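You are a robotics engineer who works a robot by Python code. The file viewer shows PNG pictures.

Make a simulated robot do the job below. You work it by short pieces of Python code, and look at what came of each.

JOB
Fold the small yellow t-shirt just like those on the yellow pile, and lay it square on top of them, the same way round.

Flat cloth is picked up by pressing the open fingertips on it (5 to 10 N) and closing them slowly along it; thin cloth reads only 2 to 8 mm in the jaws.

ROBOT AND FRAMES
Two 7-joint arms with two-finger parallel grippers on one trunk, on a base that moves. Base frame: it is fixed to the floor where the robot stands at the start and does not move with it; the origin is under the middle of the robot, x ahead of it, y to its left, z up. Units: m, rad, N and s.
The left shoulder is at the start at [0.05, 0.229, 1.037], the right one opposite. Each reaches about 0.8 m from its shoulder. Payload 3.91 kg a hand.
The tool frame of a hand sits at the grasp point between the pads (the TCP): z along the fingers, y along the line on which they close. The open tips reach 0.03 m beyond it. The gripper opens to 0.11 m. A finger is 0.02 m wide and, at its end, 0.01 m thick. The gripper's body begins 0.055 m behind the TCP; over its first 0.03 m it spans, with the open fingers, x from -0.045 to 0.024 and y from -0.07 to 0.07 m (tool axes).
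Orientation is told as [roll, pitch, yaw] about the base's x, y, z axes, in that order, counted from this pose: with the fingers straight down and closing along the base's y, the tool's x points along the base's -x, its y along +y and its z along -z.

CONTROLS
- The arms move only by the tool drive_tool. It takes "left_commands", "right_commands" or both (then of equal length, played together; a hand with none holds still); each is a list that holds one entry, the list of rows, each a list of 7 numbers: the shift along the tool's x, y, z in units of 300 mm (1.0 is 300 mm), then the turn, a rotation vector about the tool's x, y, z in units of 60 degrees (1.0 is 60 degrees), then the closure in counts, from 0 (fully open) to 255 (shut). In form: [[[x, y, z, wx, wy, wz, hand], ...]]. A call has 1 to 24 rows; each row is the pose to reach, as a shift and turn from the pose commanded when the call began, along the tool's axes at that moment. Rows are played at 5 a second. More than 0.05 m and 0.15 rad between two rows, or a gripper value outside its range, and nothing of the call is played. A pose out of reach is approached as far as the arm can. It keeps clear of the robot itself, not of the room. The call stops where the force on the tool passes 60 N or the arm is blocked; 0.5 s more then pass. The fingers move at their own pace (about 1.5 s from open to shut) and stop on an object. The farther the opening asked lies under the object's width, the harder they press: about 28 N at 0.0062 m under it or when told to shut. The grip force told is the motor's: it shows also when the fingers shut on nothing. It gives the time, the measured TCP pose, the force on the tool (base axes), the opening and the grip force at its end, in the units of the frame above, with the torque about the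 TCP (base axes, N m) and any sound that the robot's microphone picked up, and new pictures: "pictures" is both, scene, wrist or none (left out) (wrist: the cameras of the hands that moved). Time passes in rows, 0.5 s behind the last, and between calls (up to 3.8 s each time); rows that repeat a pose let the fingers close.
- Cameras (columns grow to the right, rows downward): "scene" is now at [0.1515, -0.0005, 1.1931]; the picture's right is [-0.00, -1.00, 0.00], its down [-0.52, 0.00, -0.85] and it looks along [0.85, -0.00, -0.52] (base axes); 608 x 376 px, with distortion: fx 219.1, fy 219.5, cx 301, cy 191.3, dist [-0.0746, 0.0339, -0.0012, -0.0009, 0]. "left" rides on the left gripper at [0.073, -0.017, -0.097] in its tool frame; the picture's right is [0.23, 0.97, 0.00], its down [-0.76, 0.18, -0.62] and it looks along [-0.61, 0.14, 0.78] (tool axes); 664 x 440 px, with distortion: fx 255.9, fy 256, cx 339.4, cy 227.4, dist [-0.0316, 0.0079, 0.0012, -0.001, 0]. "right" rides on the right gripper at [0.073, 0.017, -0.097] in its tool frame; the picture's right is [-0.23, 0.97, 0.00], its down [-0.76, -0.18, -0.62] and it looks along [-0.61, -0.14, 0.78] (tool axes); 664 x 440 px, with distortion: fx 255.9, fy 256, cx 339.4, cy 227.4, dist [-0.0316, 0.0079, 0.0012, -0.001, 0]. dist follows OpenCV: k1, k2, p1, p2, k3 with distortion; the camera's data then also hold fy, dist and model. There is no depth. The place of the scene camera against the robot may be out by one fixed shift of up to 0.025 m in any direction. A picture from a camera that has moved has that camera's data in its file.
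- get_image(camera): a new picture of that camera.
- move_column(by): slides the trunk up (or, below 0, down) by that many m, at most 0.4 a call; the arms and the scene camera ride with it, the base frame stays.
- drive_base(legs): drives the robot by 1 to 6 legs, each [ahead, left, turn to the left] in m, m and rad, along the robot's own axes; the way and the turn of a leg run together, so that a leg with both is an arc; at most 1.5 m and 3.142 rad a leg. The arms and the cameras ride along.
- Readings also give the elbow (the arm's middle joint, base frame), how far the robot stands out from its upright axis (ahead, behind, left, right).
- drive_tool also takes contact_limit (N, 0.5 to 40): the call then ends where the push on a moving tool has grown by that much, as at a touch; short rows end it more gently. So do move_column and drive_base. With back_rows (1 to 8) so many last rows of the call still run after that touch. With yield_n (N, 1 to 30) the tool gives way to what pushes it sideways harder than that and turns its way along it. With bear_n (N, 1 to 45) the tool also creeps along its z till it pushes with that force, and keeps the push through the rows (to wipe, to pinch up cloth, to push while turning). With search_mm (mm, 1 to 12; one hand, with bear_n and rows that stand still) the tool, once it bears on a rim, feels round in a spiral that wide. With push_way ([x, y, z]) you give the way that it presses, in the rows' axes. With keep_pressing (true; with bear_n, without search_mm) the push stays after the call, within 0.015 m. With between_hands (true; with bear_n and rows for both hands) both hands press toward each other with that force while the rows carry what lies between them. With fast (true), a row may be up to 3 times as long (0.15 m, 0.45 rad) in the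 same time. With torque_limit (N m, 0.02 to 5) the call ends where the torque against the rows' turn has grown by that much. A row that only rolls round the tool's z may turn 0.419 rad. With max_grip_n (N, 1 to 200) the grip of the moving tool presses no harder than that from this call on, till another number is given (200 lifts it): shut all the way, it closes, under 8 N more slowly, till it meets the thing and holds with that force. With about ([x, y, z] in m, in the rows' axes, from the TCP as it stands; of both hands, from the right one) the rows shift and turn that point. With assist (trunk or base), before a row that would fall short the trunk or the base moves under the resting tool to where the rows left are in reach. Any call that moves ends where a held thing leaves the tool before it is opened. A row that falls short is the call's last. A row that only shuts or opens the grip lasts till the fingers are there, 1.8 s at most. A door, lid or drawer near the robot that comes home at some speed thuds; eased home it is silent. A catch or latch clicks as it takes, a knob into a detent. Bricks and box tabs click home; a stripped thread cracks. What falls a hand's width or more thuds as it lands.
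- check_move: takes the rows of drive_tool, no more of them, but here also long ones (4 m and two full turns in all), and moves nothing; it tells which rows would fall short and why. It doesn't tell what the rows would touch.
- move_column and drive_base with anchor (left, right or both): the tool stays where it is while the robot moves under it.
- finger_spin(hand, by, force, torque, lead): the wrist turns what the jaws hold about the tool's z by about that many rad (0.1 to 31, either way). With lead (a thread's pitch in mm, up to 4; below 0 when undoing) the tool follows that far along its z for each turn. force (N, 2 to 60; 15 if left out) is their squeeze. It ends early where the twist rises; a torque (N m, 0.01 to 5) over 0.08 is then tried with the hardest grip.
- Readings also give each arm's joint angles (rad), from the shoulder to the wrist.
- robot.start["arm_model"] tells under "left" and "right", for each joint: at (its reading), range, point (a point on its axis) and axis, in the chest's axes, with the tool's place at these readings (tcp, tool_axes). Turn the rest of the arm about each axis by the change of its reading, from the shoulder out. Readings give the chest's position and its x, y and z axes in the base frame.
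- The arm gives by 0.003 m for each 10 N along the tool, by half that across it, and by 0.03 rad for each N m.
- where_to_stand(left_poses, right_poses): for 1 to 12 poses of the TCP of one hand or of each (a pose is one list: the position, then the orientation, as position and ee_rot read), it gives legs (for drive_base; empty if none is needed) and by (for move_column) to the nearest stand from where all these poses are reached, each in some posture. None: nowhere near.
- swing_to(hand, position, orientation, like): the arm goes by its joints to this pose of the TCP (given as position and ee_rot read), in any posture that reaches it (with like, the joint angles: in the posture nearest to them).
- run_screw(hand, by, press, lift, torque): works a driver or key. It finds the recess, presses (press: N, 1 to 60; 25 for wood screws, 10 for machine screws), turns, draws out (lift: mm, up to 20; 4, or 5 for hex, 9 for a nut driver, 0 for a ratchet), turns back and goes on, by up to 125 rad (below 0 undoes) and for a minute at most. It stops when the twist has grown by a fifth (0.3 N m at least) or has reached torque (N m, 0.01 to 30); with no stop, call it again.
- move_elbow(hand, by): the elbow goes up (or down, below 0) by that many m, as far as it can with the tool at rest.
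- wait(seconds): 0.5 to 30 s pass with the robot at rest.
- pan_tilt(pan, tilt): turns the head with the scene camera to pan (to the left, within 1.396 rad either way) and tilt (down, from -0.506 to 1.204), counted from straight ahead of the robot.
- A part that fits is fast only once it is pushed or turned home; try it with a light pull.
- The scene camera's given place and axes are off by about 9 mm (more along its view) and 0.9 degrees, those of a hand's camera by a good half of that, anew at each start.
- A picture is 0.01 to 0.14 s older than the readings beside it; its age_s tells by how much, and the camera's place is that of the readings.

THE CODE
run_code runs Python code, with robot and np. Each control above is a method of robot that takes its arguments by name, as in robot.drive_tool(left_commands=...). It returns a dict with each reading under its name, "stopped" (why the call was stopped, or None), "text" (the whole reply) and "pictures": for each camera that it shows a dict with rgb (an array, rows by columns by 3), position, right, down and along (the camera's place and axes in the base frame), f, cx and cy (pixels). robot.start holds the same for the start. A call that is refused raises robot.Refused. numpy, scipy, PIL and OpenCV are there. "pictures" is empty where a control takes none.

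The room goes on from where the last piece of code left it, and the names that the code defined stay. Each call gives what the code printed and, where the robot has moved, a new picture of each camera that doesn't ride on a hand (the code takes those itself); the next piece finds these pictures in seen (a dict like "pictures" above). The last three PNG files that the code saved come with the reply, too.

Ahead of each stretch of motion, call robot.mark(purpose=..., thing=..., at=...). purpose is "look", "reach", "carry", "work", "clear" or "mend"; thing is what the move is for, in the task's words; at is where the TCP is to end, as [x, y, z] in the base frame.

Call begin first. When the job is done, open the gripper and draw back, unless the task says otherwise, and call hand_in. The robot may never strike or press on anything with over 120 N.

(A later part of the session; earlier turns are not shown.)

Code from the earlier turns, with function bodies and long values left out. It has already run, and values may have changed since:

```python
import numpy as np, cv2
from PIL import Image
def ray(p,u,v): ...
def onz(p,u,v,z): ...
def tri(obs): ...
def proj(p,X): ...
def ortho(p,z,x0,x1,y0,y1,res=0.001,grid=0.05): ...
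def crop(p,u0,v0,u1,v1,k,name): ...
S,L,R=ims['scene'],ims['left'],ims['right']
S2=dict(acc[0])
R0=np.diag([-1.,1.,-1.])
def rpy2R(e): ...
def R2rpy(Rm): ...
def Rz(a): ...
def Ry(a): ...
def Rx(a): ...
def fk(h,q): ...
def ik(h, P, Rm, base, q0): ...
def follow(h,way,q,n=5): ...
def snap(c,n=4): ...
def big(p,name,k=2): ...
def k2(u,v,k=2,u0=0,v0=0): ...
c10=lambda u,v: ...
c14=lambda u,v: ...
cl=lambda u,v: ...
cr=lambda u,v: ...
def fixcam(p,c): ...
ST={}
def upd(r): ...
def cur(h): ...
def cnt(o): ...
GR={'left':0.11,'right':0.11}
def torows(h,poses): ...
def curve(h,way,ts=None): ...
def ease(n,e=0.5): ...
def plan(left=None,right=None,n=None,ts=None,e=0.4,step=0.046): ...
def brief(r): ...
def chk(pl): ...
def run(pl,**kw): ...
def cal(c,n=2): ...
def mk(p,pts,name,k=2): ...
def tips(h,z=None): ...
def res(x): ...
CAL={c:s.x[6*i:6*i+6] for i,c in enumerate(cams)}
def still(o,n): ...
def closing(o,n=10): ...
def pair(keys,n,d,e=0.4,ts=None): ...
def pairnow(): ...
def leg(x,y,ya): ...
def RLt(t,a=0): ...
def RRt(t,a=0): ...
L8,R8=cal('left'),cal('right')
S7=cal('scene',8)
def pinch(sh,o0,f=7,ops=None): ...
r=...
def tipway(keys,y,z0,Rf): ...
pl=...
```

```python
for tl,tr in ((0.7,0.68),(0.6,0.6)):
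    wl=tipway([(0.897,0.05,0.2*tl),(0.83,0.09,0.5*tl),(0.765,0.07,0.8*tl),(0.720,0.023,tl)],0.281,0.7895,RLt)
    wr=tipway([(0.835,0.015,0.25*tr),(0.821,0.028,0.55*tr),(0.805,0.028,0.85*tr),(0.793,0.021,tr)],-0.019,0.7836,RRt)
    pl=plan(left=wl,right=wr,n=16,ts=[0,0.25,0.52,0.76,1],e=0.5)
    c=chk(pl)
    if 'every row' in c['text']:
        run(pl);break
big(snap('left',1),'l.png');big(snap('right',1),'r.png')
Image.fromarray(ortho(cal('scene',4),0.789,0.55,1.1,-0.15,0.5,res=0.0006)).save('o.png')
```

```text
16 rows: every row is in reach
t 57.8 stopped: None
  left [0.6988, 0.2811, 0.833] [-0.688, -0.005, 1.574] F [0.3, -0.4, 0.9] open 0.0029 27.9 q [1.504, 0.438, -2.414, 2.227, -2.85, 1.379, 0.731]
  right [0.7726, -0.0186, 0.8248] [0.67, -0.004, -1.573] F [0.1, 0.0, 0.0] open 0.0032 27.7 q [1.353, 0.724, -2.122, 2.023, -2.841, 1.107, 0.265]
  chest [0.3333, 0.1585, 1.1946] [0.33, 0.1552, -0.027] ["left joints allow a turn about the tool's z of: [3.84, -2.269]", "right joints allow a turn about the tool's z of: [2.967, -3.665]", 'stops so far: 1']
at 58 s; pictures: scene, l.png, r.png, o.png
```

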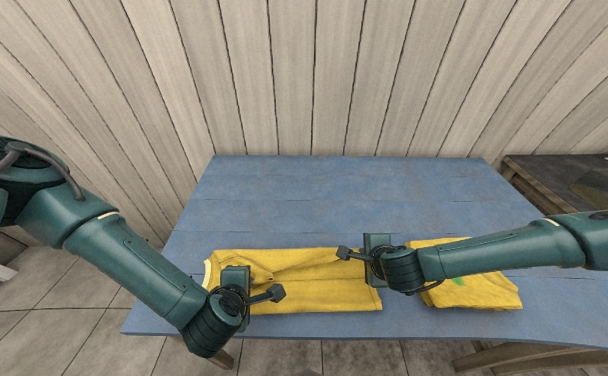

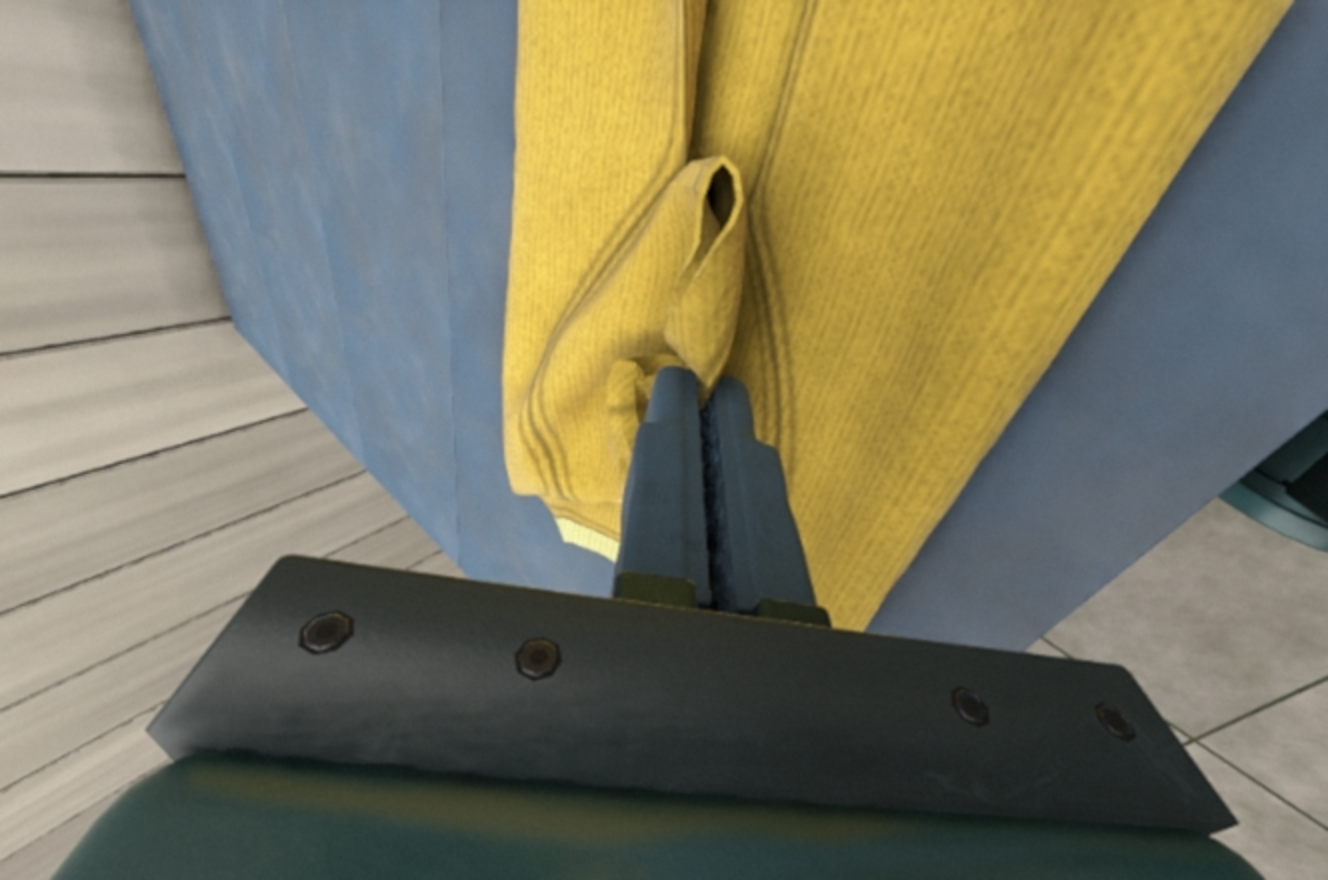

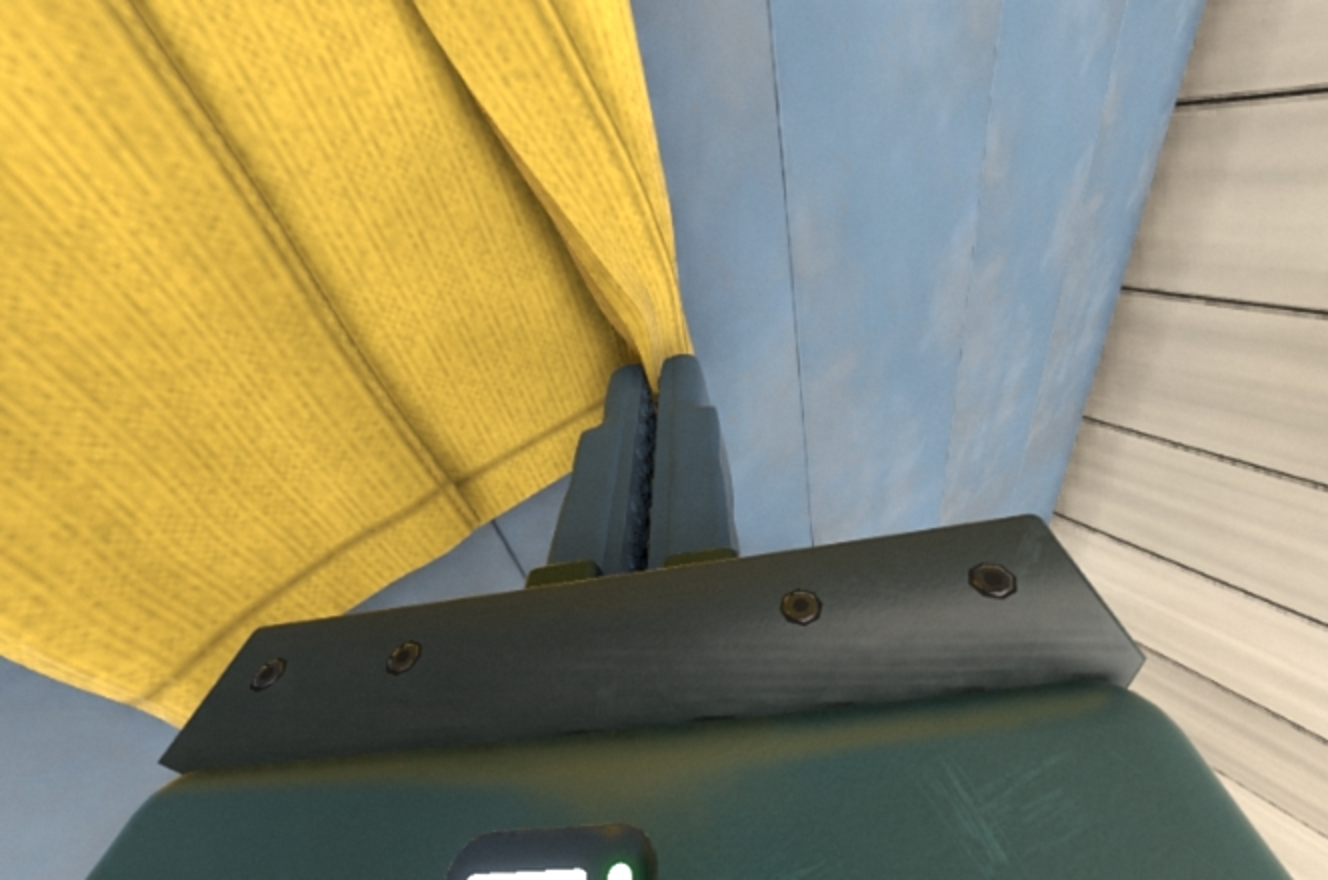

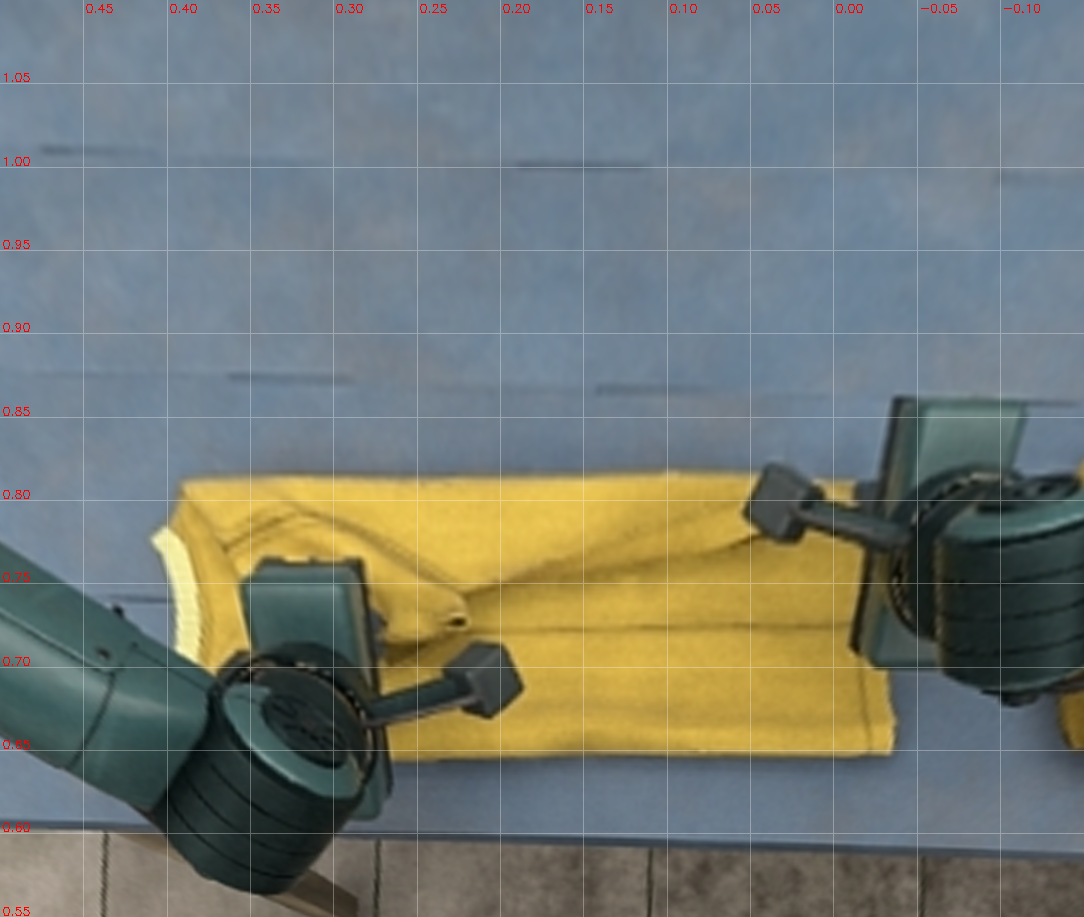

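```python
robot.mark(purpose="clear",thing="small yellow t-shirt",at=[0.70,0.30,0.92])
def tw(keys,y,z0,Rf): return [(np.array([x,y,z0+hh])-Rf(t)[:,2]*0.03,Rf(t),o) for x,hh,t,o in keys]
pl={'left':tw([(0.720,0.025,0.66,0.014),(0.718,0.028,0.63,0.028),(0.712,0.028,0.58,0.028),(0.700,0.028,0.5,0.028),(0.686,0.028,0.42,0.028),(0.674,0.032,0.34,0.028),(0.668,0.048,0.24,0.03),(0.672,0.075,0.12,0.034),(0.68,0.10,0.0,0.04)],0.281,0.7895,RLt),
    'right':tw([(0.794,0.022,0.66,0.014),(0.793,0.023,0.63,0.028),(0.788,0.023,0.58,0.028),(0.778,0.023,0.5,0.028),(0.766,0.023,0.42,0.028),(0.754,0.027,0.34,0.028),(0.746,0.045,0.24,0.03),(0.746,0.075,0.12,0.034),(0.75,0.10,0.0,0.04)],-0.019,0.7836,RRt)}
c=chk(pl)
if 'every row' in c['text']: run(pl)
big(snap('left',1),'l.png');big(snap('right',1),'r.png')
Image.fromarray(ortho(cal('scene',4),0.789,0.55,1.0,-0.15,0.5,res=0.0005)).save('o.png')
```

```text
9 rows: every row is in reach
t 60.4 stopped: None
  left [0.6798, 0.2802, 0.9197] [-0.005, 0.004, 1.569] F [-0.1, -0.2, -0.1] open 0.0407 0.1 q [1.747, 0.651, -2.077, 2.169, -1.686, 1.159, -0.042]
  right [0.7493, -0.0199, 0.9138] [0.003, 0.0, -1.571] F [0.0, -0.1, -0.1] open 0.0407 0.1 q [1.689, 0.716, -2.021, 1.909, -1.613, 1.19, -0.41]
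  chest [0.3333, 0.1584, 1.195] [0.33, 0.1552, -0.027] ["left joints allow a turn about the tool's z of: [2.967, -2.967]", "right joints allow a turn about the tool's z of: [3.316, -2.443]", 'stops so far: 1']
at 60 s; pictures: scene, l.png, r.png, o.png
```

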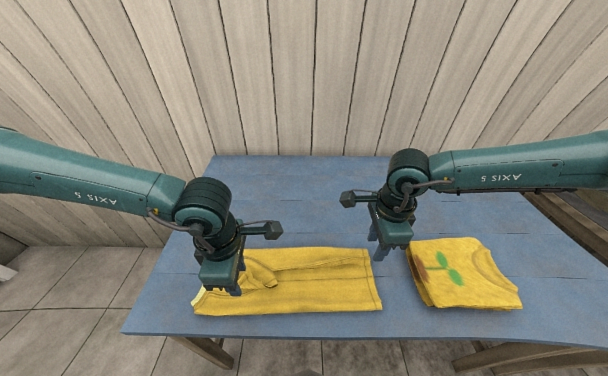

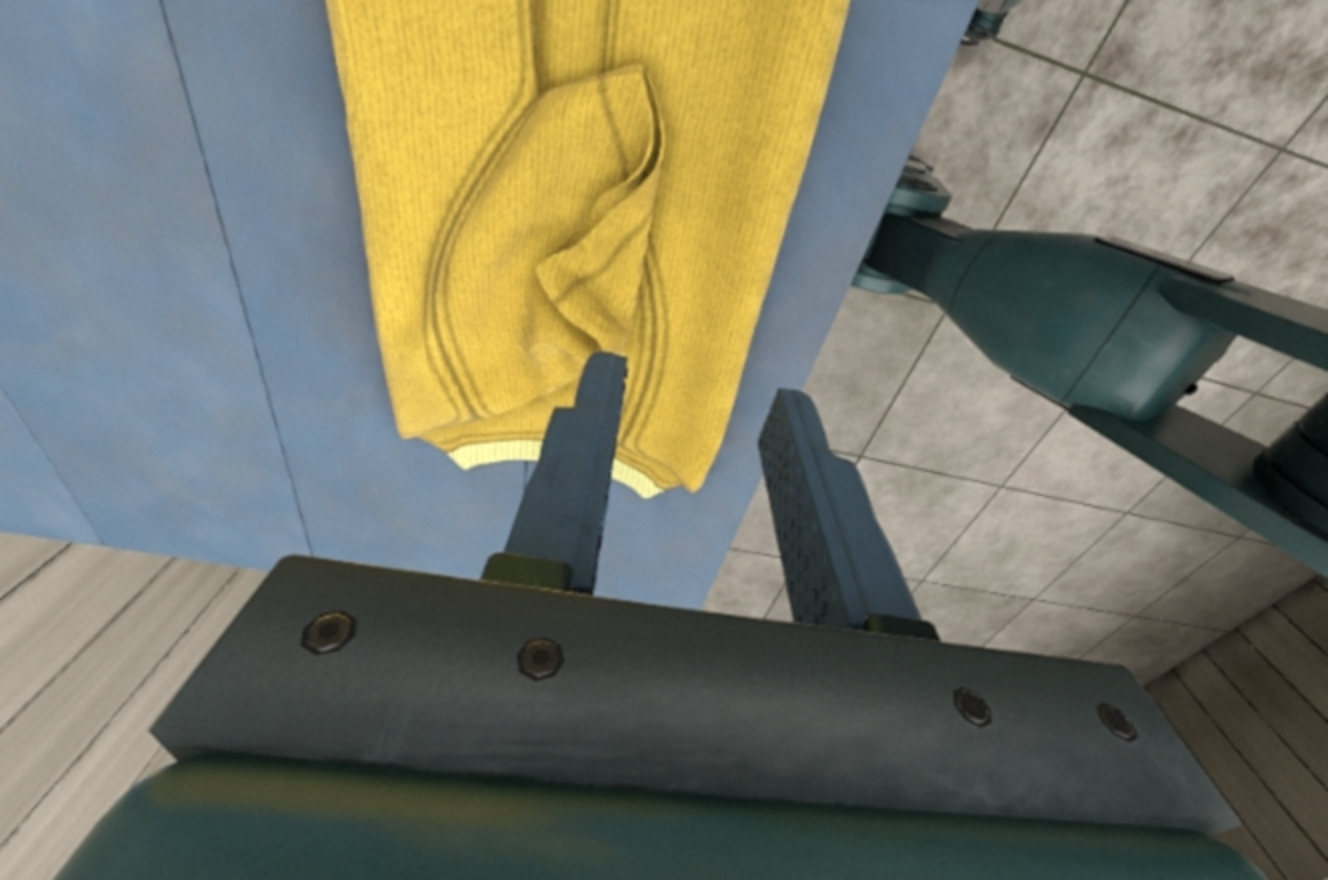

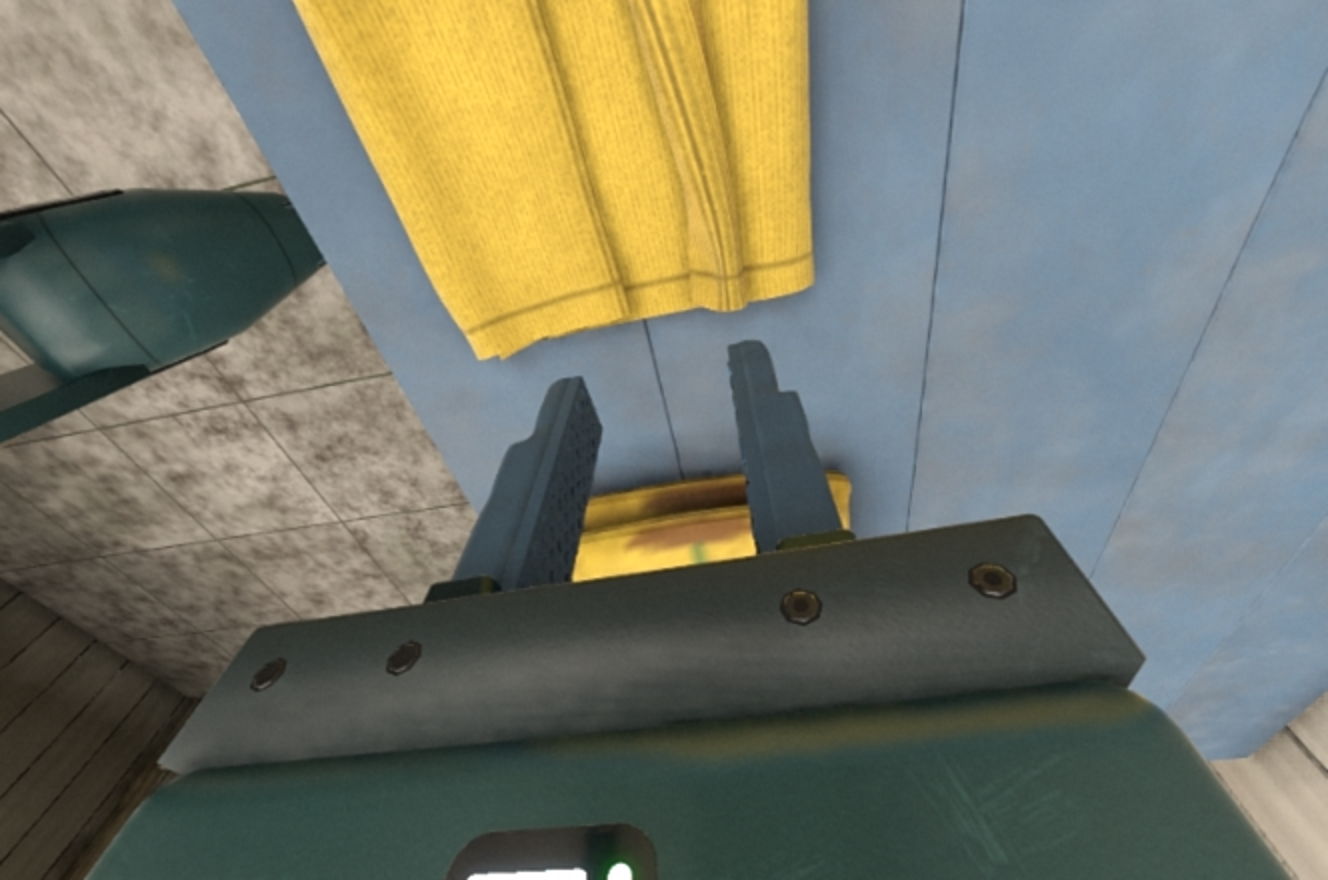

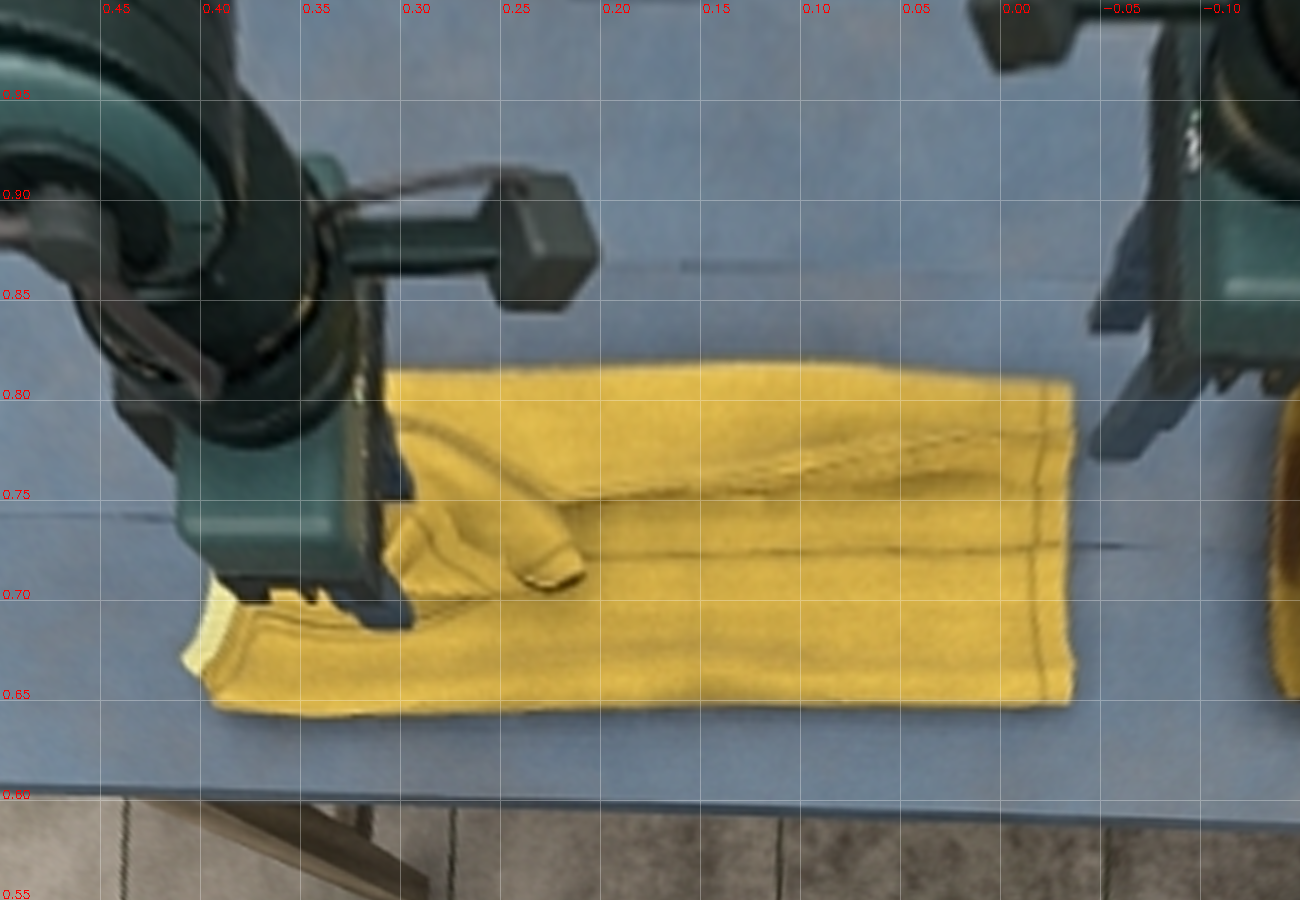

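```python
L9,R9,S9=cal('left',4),cal('right',4),cal('scene',8)
crop(L9,170,0,400,260,4,'l.png');crop(R9,210,40,430,200,5,'r.png');crop(S9,185,235,395,325,7,'s.png')
print(L9['position'],R9['position'],S9['position'])
```

```text
[0.70015561 0.209337   1.00989215] [0.77152728 0.05581646 1.01197055] [0.48204582 0.15425086 1.31889951]
at 60 s; pictures: l.png, r.png, s.png
```

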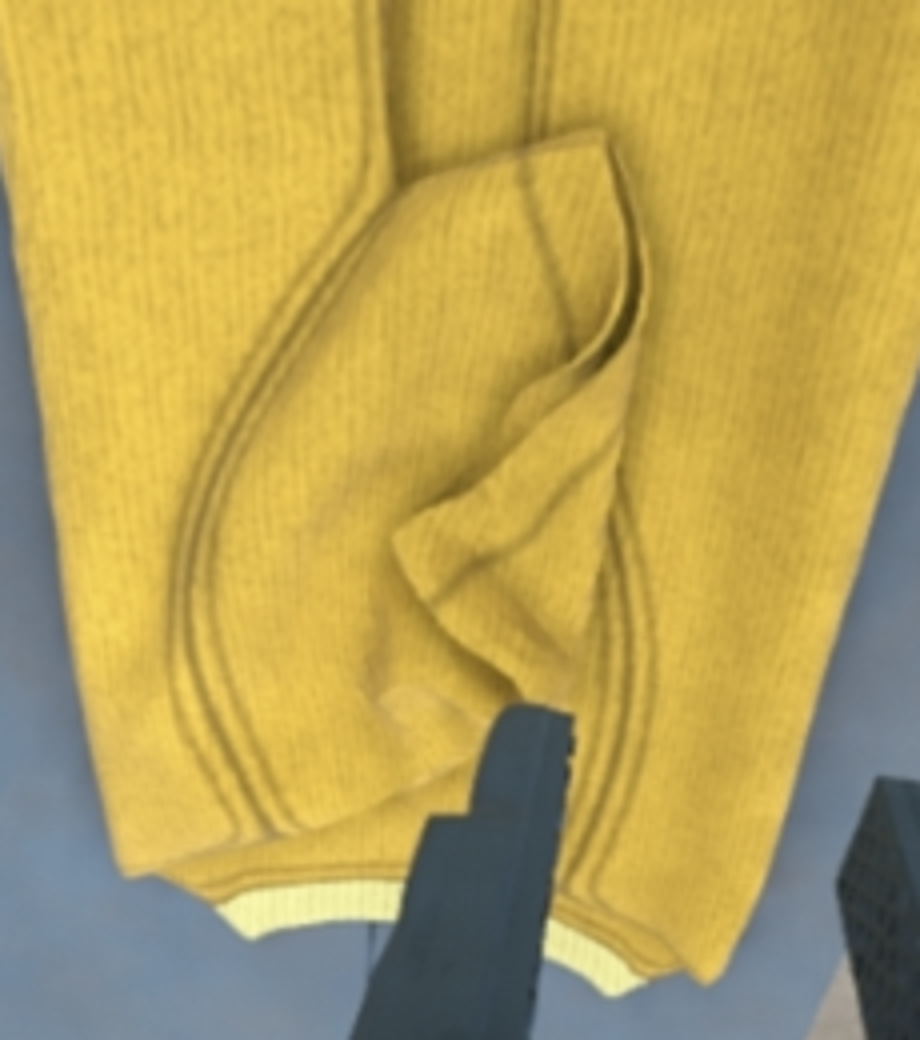

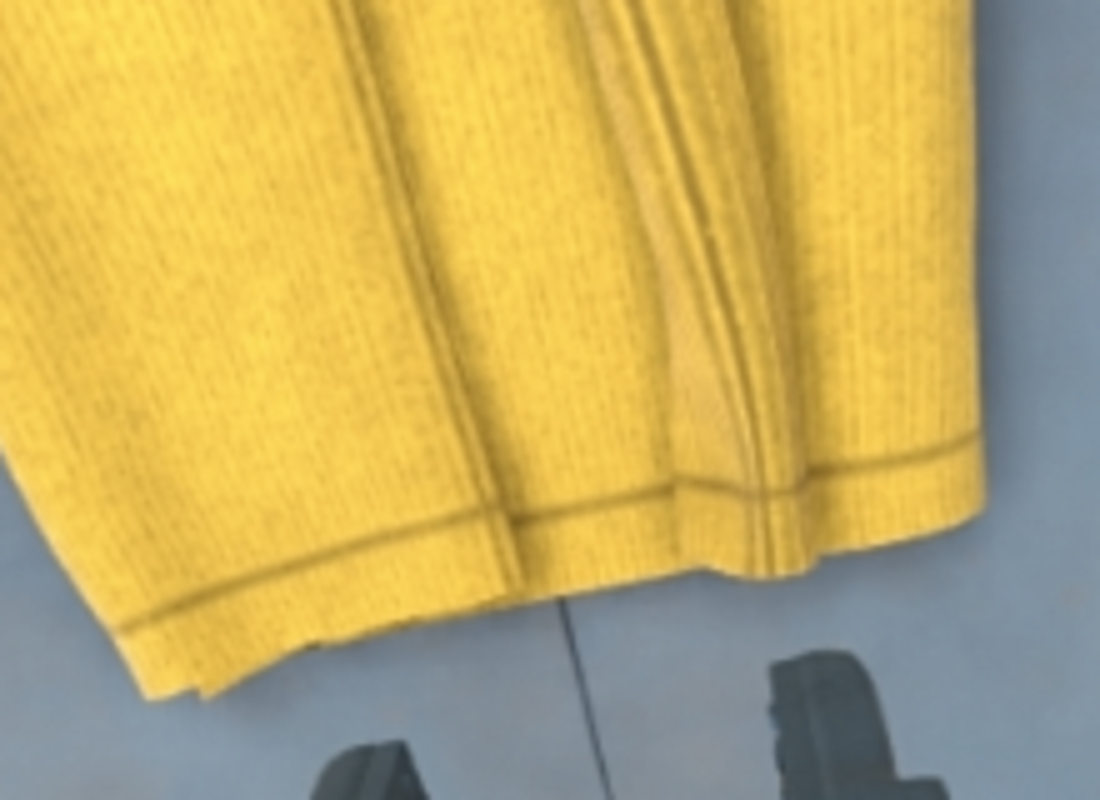

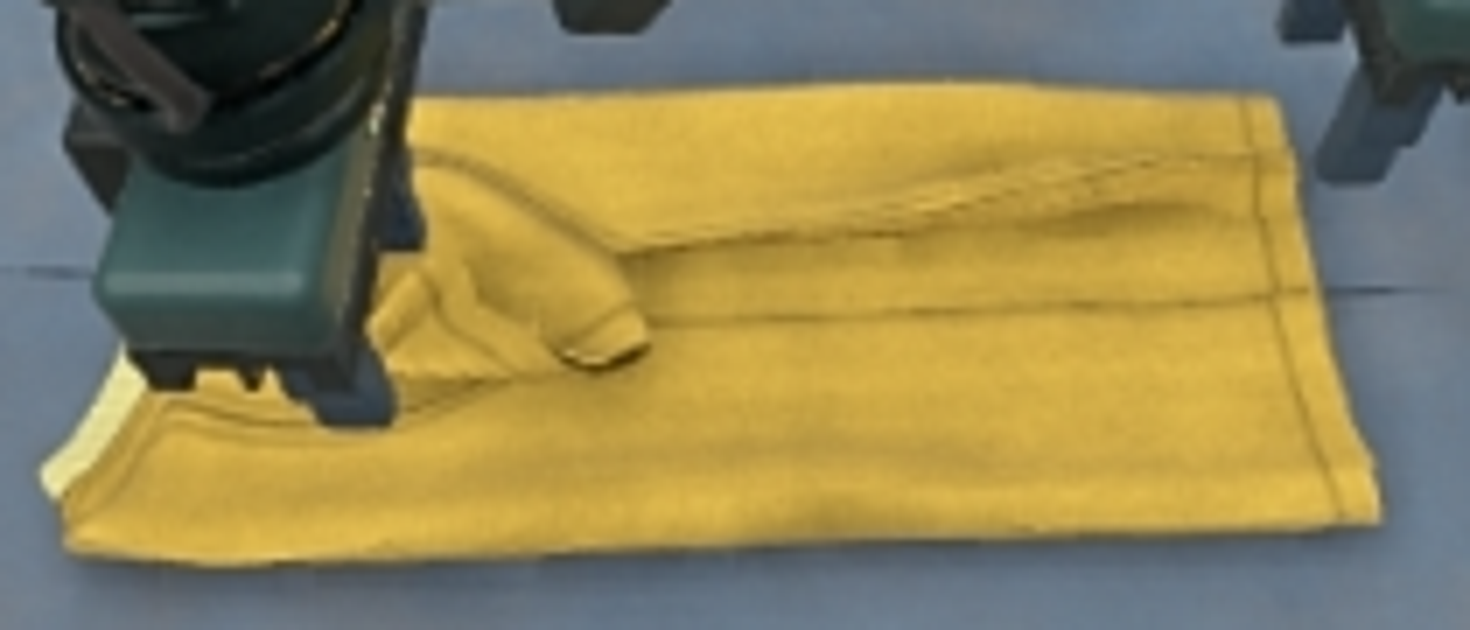

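```python
a=lambda u,v:k2(u,v,4,170,0);b=lambda u,v:k2(u,v,5,210,40);c_=lambda u,v:k2(u,v,7,185,235)
for n,o in {'tip':[(L9,*a(393,535)),(S9,*c_(420,268))],'lowcorner':[(L9,*a(603,131)),(S9,*c_(648,345))],'armpit':[(L9,*a(395,185)),(S9,*c_(622,255))],
 'nearsh':[(L9,*a(710,985)),(S9,*c_(66,545))],'col':[(L9,*a(612,996)),(S9,*c_(42,475))],
 'ridge':[(R9,*b(760,495)),(S9,*c_(1258,170))],'nearflap':[(R9,*b(497,507)),(S9,*c_(1275,295))],'farcorner':[(R9,*b(985,512)),(S9,*c_(1278,100))],'nearcorner':[(R9,*b(148,700)),(S9,*c_(1380,522))]}.items():
    X,e=tri(o);print(n,np.round(X,4),e)
Image.fromarray(ortho(L9,0.797,0.6,0.86,0.15,0.45,res=0.0003,grid=0.02)).save('l.png')
Image.fromarray(ortho(R9,0.792,0.6,0.86,-0.2,0.1,res=0.0003,grid=0.02)).save('r.png')
```

```text
tip [0.7476 0.2953 0.7793] [0.0002, 0.0002]
lowcorner [0.7143 0.2106 0.7858] [0.0023, 0.0023]
armpit [0.7506 0.2247 0.7817] [0.0044, 0.0044]
nearsh [0.6487 0.3941 0.7939] [0.0036, 0.0036]
col [0.6738 0.4133 0.7846] [0.0034, 0.0034]
ridge [ 0.7735 -0.0211  0.7953] [0.0014, 0.0014]
nearflap [ 0.7276 -0.0177  0.7867] [0.0001, 0.0001]
farcorner [ 0.8141 -0.0408  0.7777] [0.0001, 0.0001]
nearcorner [ 0.6493 -0.0375  0.7859] [0.002, 0.002]
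at 60 s; pictures: l.png, r.png
```

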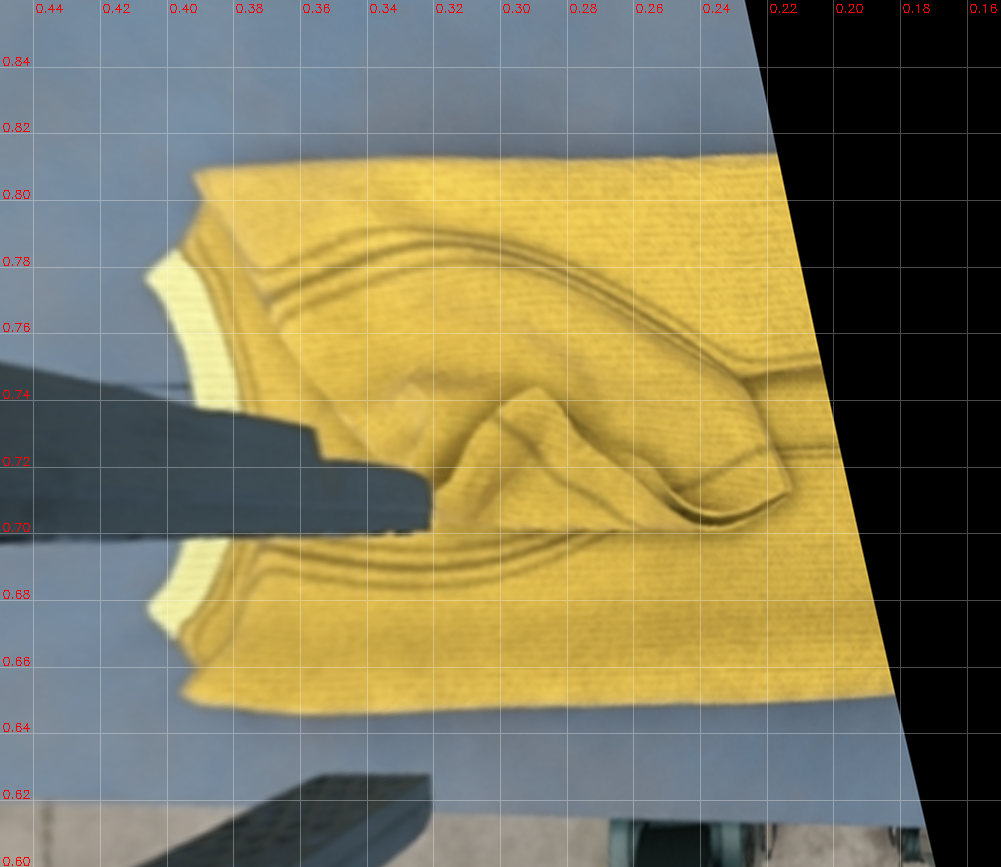

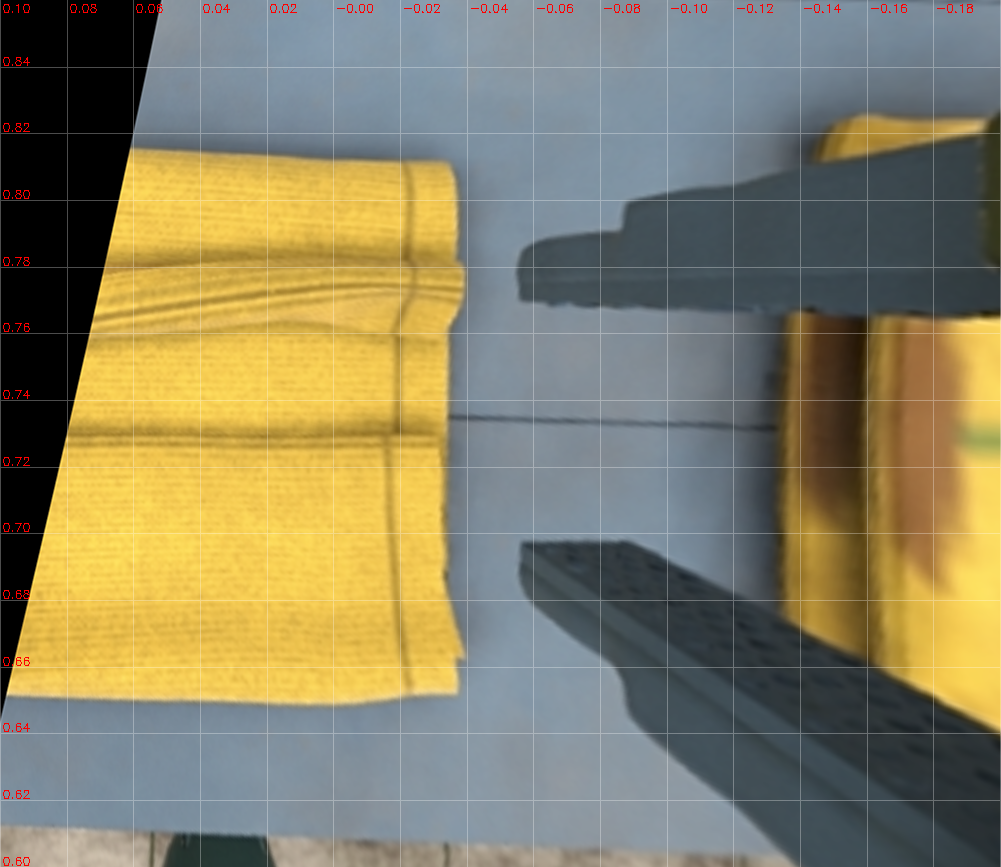

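```python
Image.fromarray(ortho(fixcam(S2,CAL['scene']),0.785,0.2,1.5,-1.5,-0.2,res=0.0015,grid=0.1)).save('o.png')
Image.fromarray(ortho(fixcam(R,CAL['right']),0.785,0.2,1.5,-1.5,-0.2,res=0.0015,grid=0.1)).save('r.png')
def RF(t): return Rx(t)@Rz(np.pi)@R0   # far (left) hand; t>0: fingers point to +y
def RN(t): return Rx(t)@R0
print(RN(0.5)[:,2])
qL=np.array(ST['left_joint angles']);qR=np.array(ST['right_joint angles'])
for bx,cz in((0.33,1.195),(0.33,1.10),(0.38,1.15)):
  print('base',bx,cz)
  for ry,t,z in((0.2,-0.15,0.82),(0.15,-0.15,0.82),(0.1,-0.15,0.82),(0.15,0.15,0.82),(-0.1,0.15,0.86),(-0.15,0.15,0.86),(0.05,0.8,0.86),(0,0.8,0.86),(-0.05,0.8,0.86)):
    b=(bx,0,0,cz)
    q,ep,er,el=ik('left',[0.80,ry,z],RF(t),b,np.r_[qL[:6],1.2]);q2,ep2,er2,el2=ik('right',[0.66,ry,z],RN(t),b,np.r_[qR[:6],-1.8])
    print(ry,t,'L',round(ep+er*.1,3),np.round(q,2),'R',round(ep2+er2*.1,3),np.round(q2,2),np.round(el2,2))
```

```text
[ 0.          0.47942554 -0.87758256]
base 0.33 1.195
0.2 -0.15 L 0.0 [ 1.47  0.71 -2.04  1.57 -1.54  0.92  0.84] R 0.027 [ 0.98 -0.35 -1.57  1.13 -2.17  1.58 -1.65] [ 0.62 -0.1   1.04]
0.15 -0.15 L 0.0 [ 1.46  0.59 -2.03  1.56 -1.57  0.93  0.95] R 0.0 [ 1.29 -0.35 -1.93  1.18 -1.72  1.39 -1.53] [ 0.65 -0.1   1.11]
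0.1 -0.15 L 0.0 [ 1.45  0.47 -2.01  1.52 -1.58  0.94  1.05] R 0.0 [ 1.4  -0.22 -2.02  1.41 -1.67  1.29 -1.46] [ 0.67 -0.14  1.13]
0.15 0.15 L 0.0 [ 1.52  0.42 -2.11  1.51 -1.66  1.14  1.14] R 0.0 [ 1.34 -0.17 -1.96  1.43 -1.78  1.05 -1.45] [ 0.67 -0.16  1.12]
-0.1 0.15 L 0.0 [ 1.43 -0.29 -1.95  0.87 -1.51  1.36  1.17] R 0.0 [ 1.51  0.65 -2.04  2.13 -1.9   1.02 -1.59] [ 0.64 -0.4   1.17]
-0.15 0.15 L 0.018 [ 1.23 -0.35 -1.58  0.77 -1.94  1.5   1.15] R 0.0 [ 1.54  0.82 -2.09  2.17 -1.89  1.   -1.72] [ 0.6  -0.44  1.18]
0.05 0.8 L 0.0 [ 1.44 -0.24 -2.2   0.93 -1.61  1.76  1.2 ] R 0.0 [ 1.16  0.54 -1.81  1.96 -2.02  0.51 -1.66] [ 0.63 -0.37  1.08]
0 0.8 L 0.001 [ 1.2  -0.35 -1.77  0.65 -2.12  1.96  1.05] R 0.0 [ 1.22  0.69 -1.89  2.02 -1.9   0.44 -1.81] [ 0.61 -0.41  1.1 ]
-0.05 0.8 L 0.034 [ 1.17 -0.35 -1.65  0.74 -2.22  1.96  1.09] R 0.0 [ 1.28  0.84 -1.96  2.06 -1.68  0.39 -2.07] [ 0.59 -0.45  1.12]
base 0.33 1.1
0.2 -0.15 L 0.0 [ 1.66  0.79 -1.99  1.71 -1.45  1.1   0.86] R 0.024 [ 1.26 -0.35 -1.57  1.26 -1.88  1.65 -1.54] [ 0.65 -0.1   1.01]
0.15 -0.15 L 0.0 [ 1.65  0.67 -1.97  1.7  -1.47  1.09  0.98] R 0.0 [ 1.58 -0.34 -1.88  1.34 -1.47  1.41 -1.48] [ 0.67 -0.11  1.1 ]
0.1 -0.15 L 0.0 [ 1.63  0.54 -1.94  1.66 -1.47  1.09  1.08] R 0.0 [ 1.61 -0.18 -1.9   1.55 -1.5   1.38 -1.43] [ 0.68 -0.16  1.11]
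0.15 0.15 L 0.0 [ 1.71  0.49 -2.05  1.65 -1.54  1.28  1.14] R 0.0 [ 1.55 -0.14 -1.85  1.58 -1.62  1.15 -1.41] [ 0.68 -0.17  1.09]
-0.1 0.15 L 0.0 [ 1.63 -0.23 -1.87  1.01 -1.4   1.48  1.21] R 0.0 [ 1.73  0.7  -1.94  2.24 -1.63  1.14 -1.62] [ 0.63 -0.42  1.13]
-0.15 0.15 L 0.011 [ 1.45 -0.35 -1.58  0.83 -1.74  1.63  1.18] R 0.0 [ 1.76  0.89 -1.98  2.29 -1.63  1.15 -1.77] [ 0.59 -0.46  1.13]
0.05 0.8 L 0.0 [ 1.67 -0.17 -2.12  1.13 -1.49  1.86  1.22] R 0.0 [ 1.38  0.58 -1.75  2.12 -1.88  0.62 -1.55] [ 0.64 -0.38  1.04]
0 0.8 L 0.0 [ 1.61 -0.33 -2.1   0.9  -1.51  1.92  1.15] R 0.0 [ 1.43  0.75 -1.82  2.19 -1.75  0.56 -1.72] [ 0.62 -0.43  1.06]
-0.05 0.8 L 0.026 [ 1.52 -0.35 -1.9   0.87 -1.7   1.96  1.17] R 0.0 [ 1.47  0.92 -1.87  2.24 -1.57  0.55 -1.97] [ 0.58 -0.46  1.07]
base 0.38 1.15
0.2 -0.15 L 0.0 [ 1.61  0.84 -2.09  1.86 -1.61  0.96  1.  ] R 0.025 [ 1.03 -0.35 -1.57  1.33 -2.1   1.7  -1.47] [ 0.67 -0.1   1.  ]
0.15 -0.15 L 0.0 [ 1.59  0.71 -2.06  1.85 -1.63  0.97  1.13] R 0.0 [ 1.41 -0.35 -1.9   1.42 -1.65  1.42 -1.34] [ 0.71 -0.1   1.1 ]
0.1 -0.15 L 0.0 [ 1.57  0.57 -2.03  1.81 -1.64  0.98  1.24] R 0.0 [ 1.49 -0.22 -1.97  1.63 -1.63  1.34 -1.27] [ 0.73 -0.14  1.12]
0.15 0.15 L 0.0 [ 1.64  0.51 -2.12  1.8  -1.68  1.2   1.31] R 0.0 [ 1.42 -0.17 -1.91  1.65 -1.8   1.13 -1.25] [ 0.73 -0.16  1.1 ]
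-0.1 0.15 L 0.0 [ 1.57 -0.2  -1.93  1.21 -1.47  1.39  1.4 ] R 0.0 [ 1.58  0.69 -2.    2.35 -1.9   1.12 -1.42] [ 0.68 -0.41  1.14]
-0.15 0.15 L 0.0 [ 1.41 -0.35 -1.74  0.96 -1.66  1.54  1.33] R 0.0 [ 1.62  0.9  -2.07  2.41 -1.9   1.1  -1.59] [ 0.64 -0.46  1.15]
0.05 0.8 L 0.0 [ 1.6  -0.16 -2.16  1.29 -1.49  1.8   1.41] R 0.0 [ 1.13  0.59 -1.74  2.2  -2.22  0.68 -1.41] [ 0.67 -0.38  1.03]
0 0.8 L 0.0 [ 1.54 -0.31 -2.13  1.08 -1.49  1.86  1.36] R 0.0 [ 1.19  0.76 -1.81  2.27 -2.13  0.59 -1.54] [ 0.65 -0.43  1.06]
-0.05 0.8 L 0.017 [ 1.41 -0.35 -1.92  0.97 -1.71  1.96  1.33] R 0.0 [ 1.3   0.94 -1.93  2.31 -1.97  0.48 -1.74] [ 0.62 -0.47  1.09]
at 60 s; pictures: o.png, r.png
```

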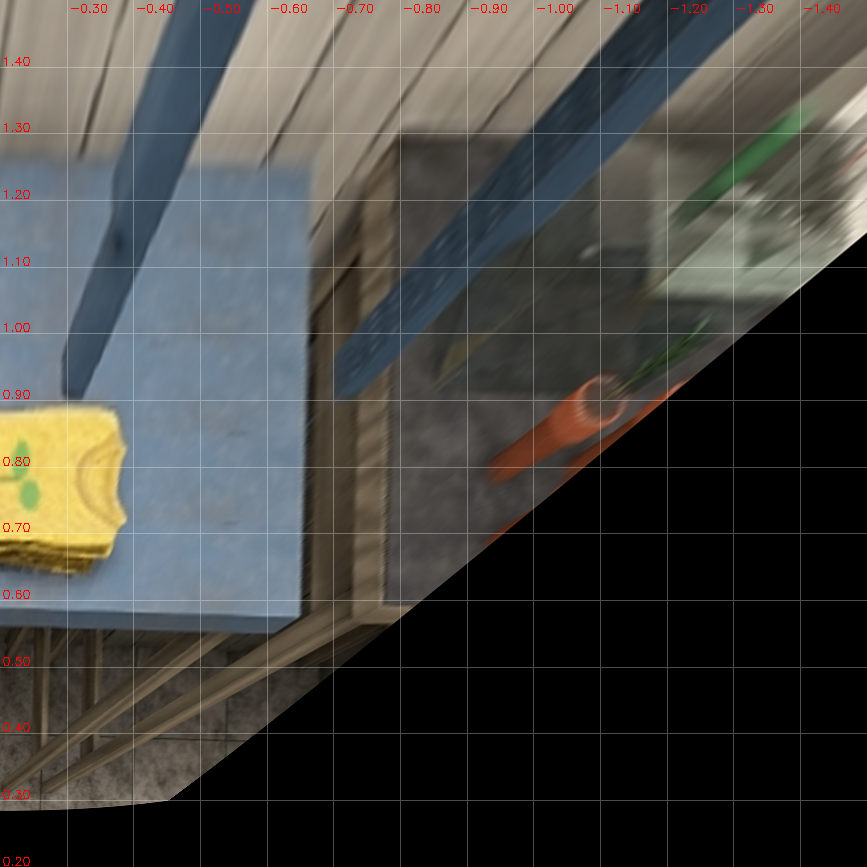

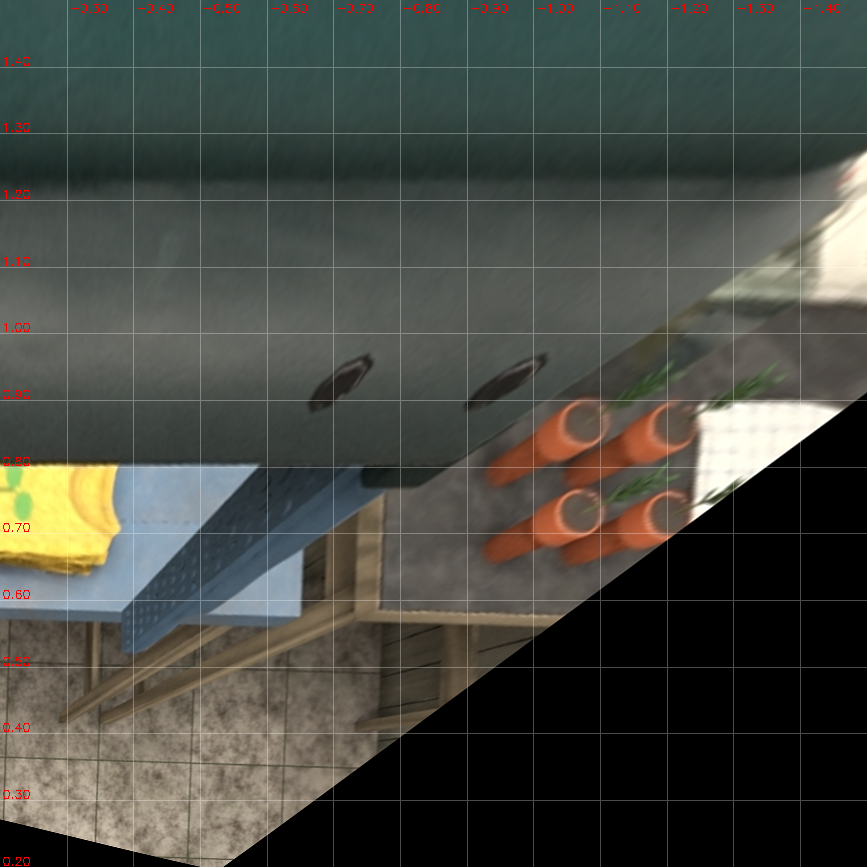

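```python
robot.mark(purpose="reach",thing="shoulders of the t-shirt",at=[0.802,0.39,0.82])
r=upd(robot.drive_base(legs=[leg(0.335,0.275,0)]));brief(r)
for t0 in (-0.1,):
    pl=plan(left=[([0.79,0.40,0.905],Rx(t0/2)@Rz(np.pi*0.82)@R0,0.04),([0.802,0.393,0.862],RF(t0),0.04)],
            right=[([0.675,0.25,0.905],Rx(t0/2)@Rz(-0.55)@R0,0.04),([0.659,0.395,0.862],RN(t0),0.04)],ts=[0,0.6,1],e=0.3)
    c=chk(pl)
```

```text
t 62.2 stopped: None
  left [0.6807, 0.4108, 0.9194] [-0.005, 0.002, 1.597] F [-0.1, 0.0, -0.1] open 0.0407 0.0 q [1.747, 0.651, -2.077, 2.169, -1.688, 1.161, -0.04]
  right [0.7588, 0.1127, 0.9135] [0.004, 0.0, -1.543] F [0.2, 0.0, -0.1] open 0.0407 0.1 q [1.689, 0.716, -2.021, 1.909, -1.613, 1.19, -0.412]
  chest [0.3379, 0.2795, 1.1949] [0.3375, 0.2808, 0.007] ['stops so far: 1']
14 rows: every row is in reach
at 62 s; pictures: scene
```

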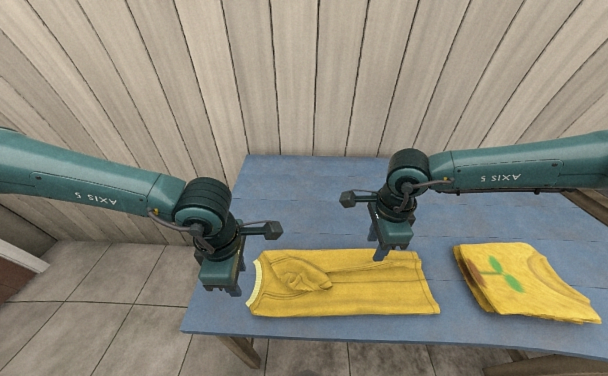

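```python
Sx=cal('scene',6)
Image.fromarray(ortho(Sx,0.789,0.58,0.9,-0.42,0.46,res=0.0006)).save('o.png')
run(pl)
def ovl(p,z,x0,x1,y0,y1,pts,name,res=0.0003):
    im=ortho(p,z,x0,x1,y0,y1,res=res,grid=0.02)
    for X in pts: cv2.drawMarker(im,(int(round((y1-X[1])/res)),int(round((x1-X[0])/res))),(255,0,0),cv2.MARKER_CROSS,12,1)
    Image.fromarray(im).save(name)
def foot(h,z):
    return tips(h,z)
ovl(cal('left',3),0.79,0.66,0.92,0.26,0.52,foot('left',0.79),'l.png');ovl(cal('right',3),0.788,0.56,0.82,0.26,0.52,foot('right',0.79),'r.png')
```

```text
t 65.5 stopped: None
  left [0.8026, 0.3928, 0.8617] [0.1, 0.0, 3.14] F [-0.1, 0.0, 0.1] open 0.0407 0.0 q [1.546, 0.51, -2.004, 1.616, -1.566, 1.038, 1.091]
  right [0.6587, 0.3955, 0.8618] [-0.103, 0.0, 0.002] F [0.2, -0.1, 0.2] open 0.0407 0.3 q [1.489, -0.218, -1.963, 1.492, -1.609, 1.293, -1.408]
  chest [0.338, 0.2801, 1.1952] [0.3374, 0.2811, 0.007] ["left joints allow a turn about the tool's z of: [4.014, -1.92]", "right joints allow a turn about the tool's z of: [4.363, -1.571]", 'stops so far: 1']
at 66 s; pictures: scene, o.png, l.png, r.png
```

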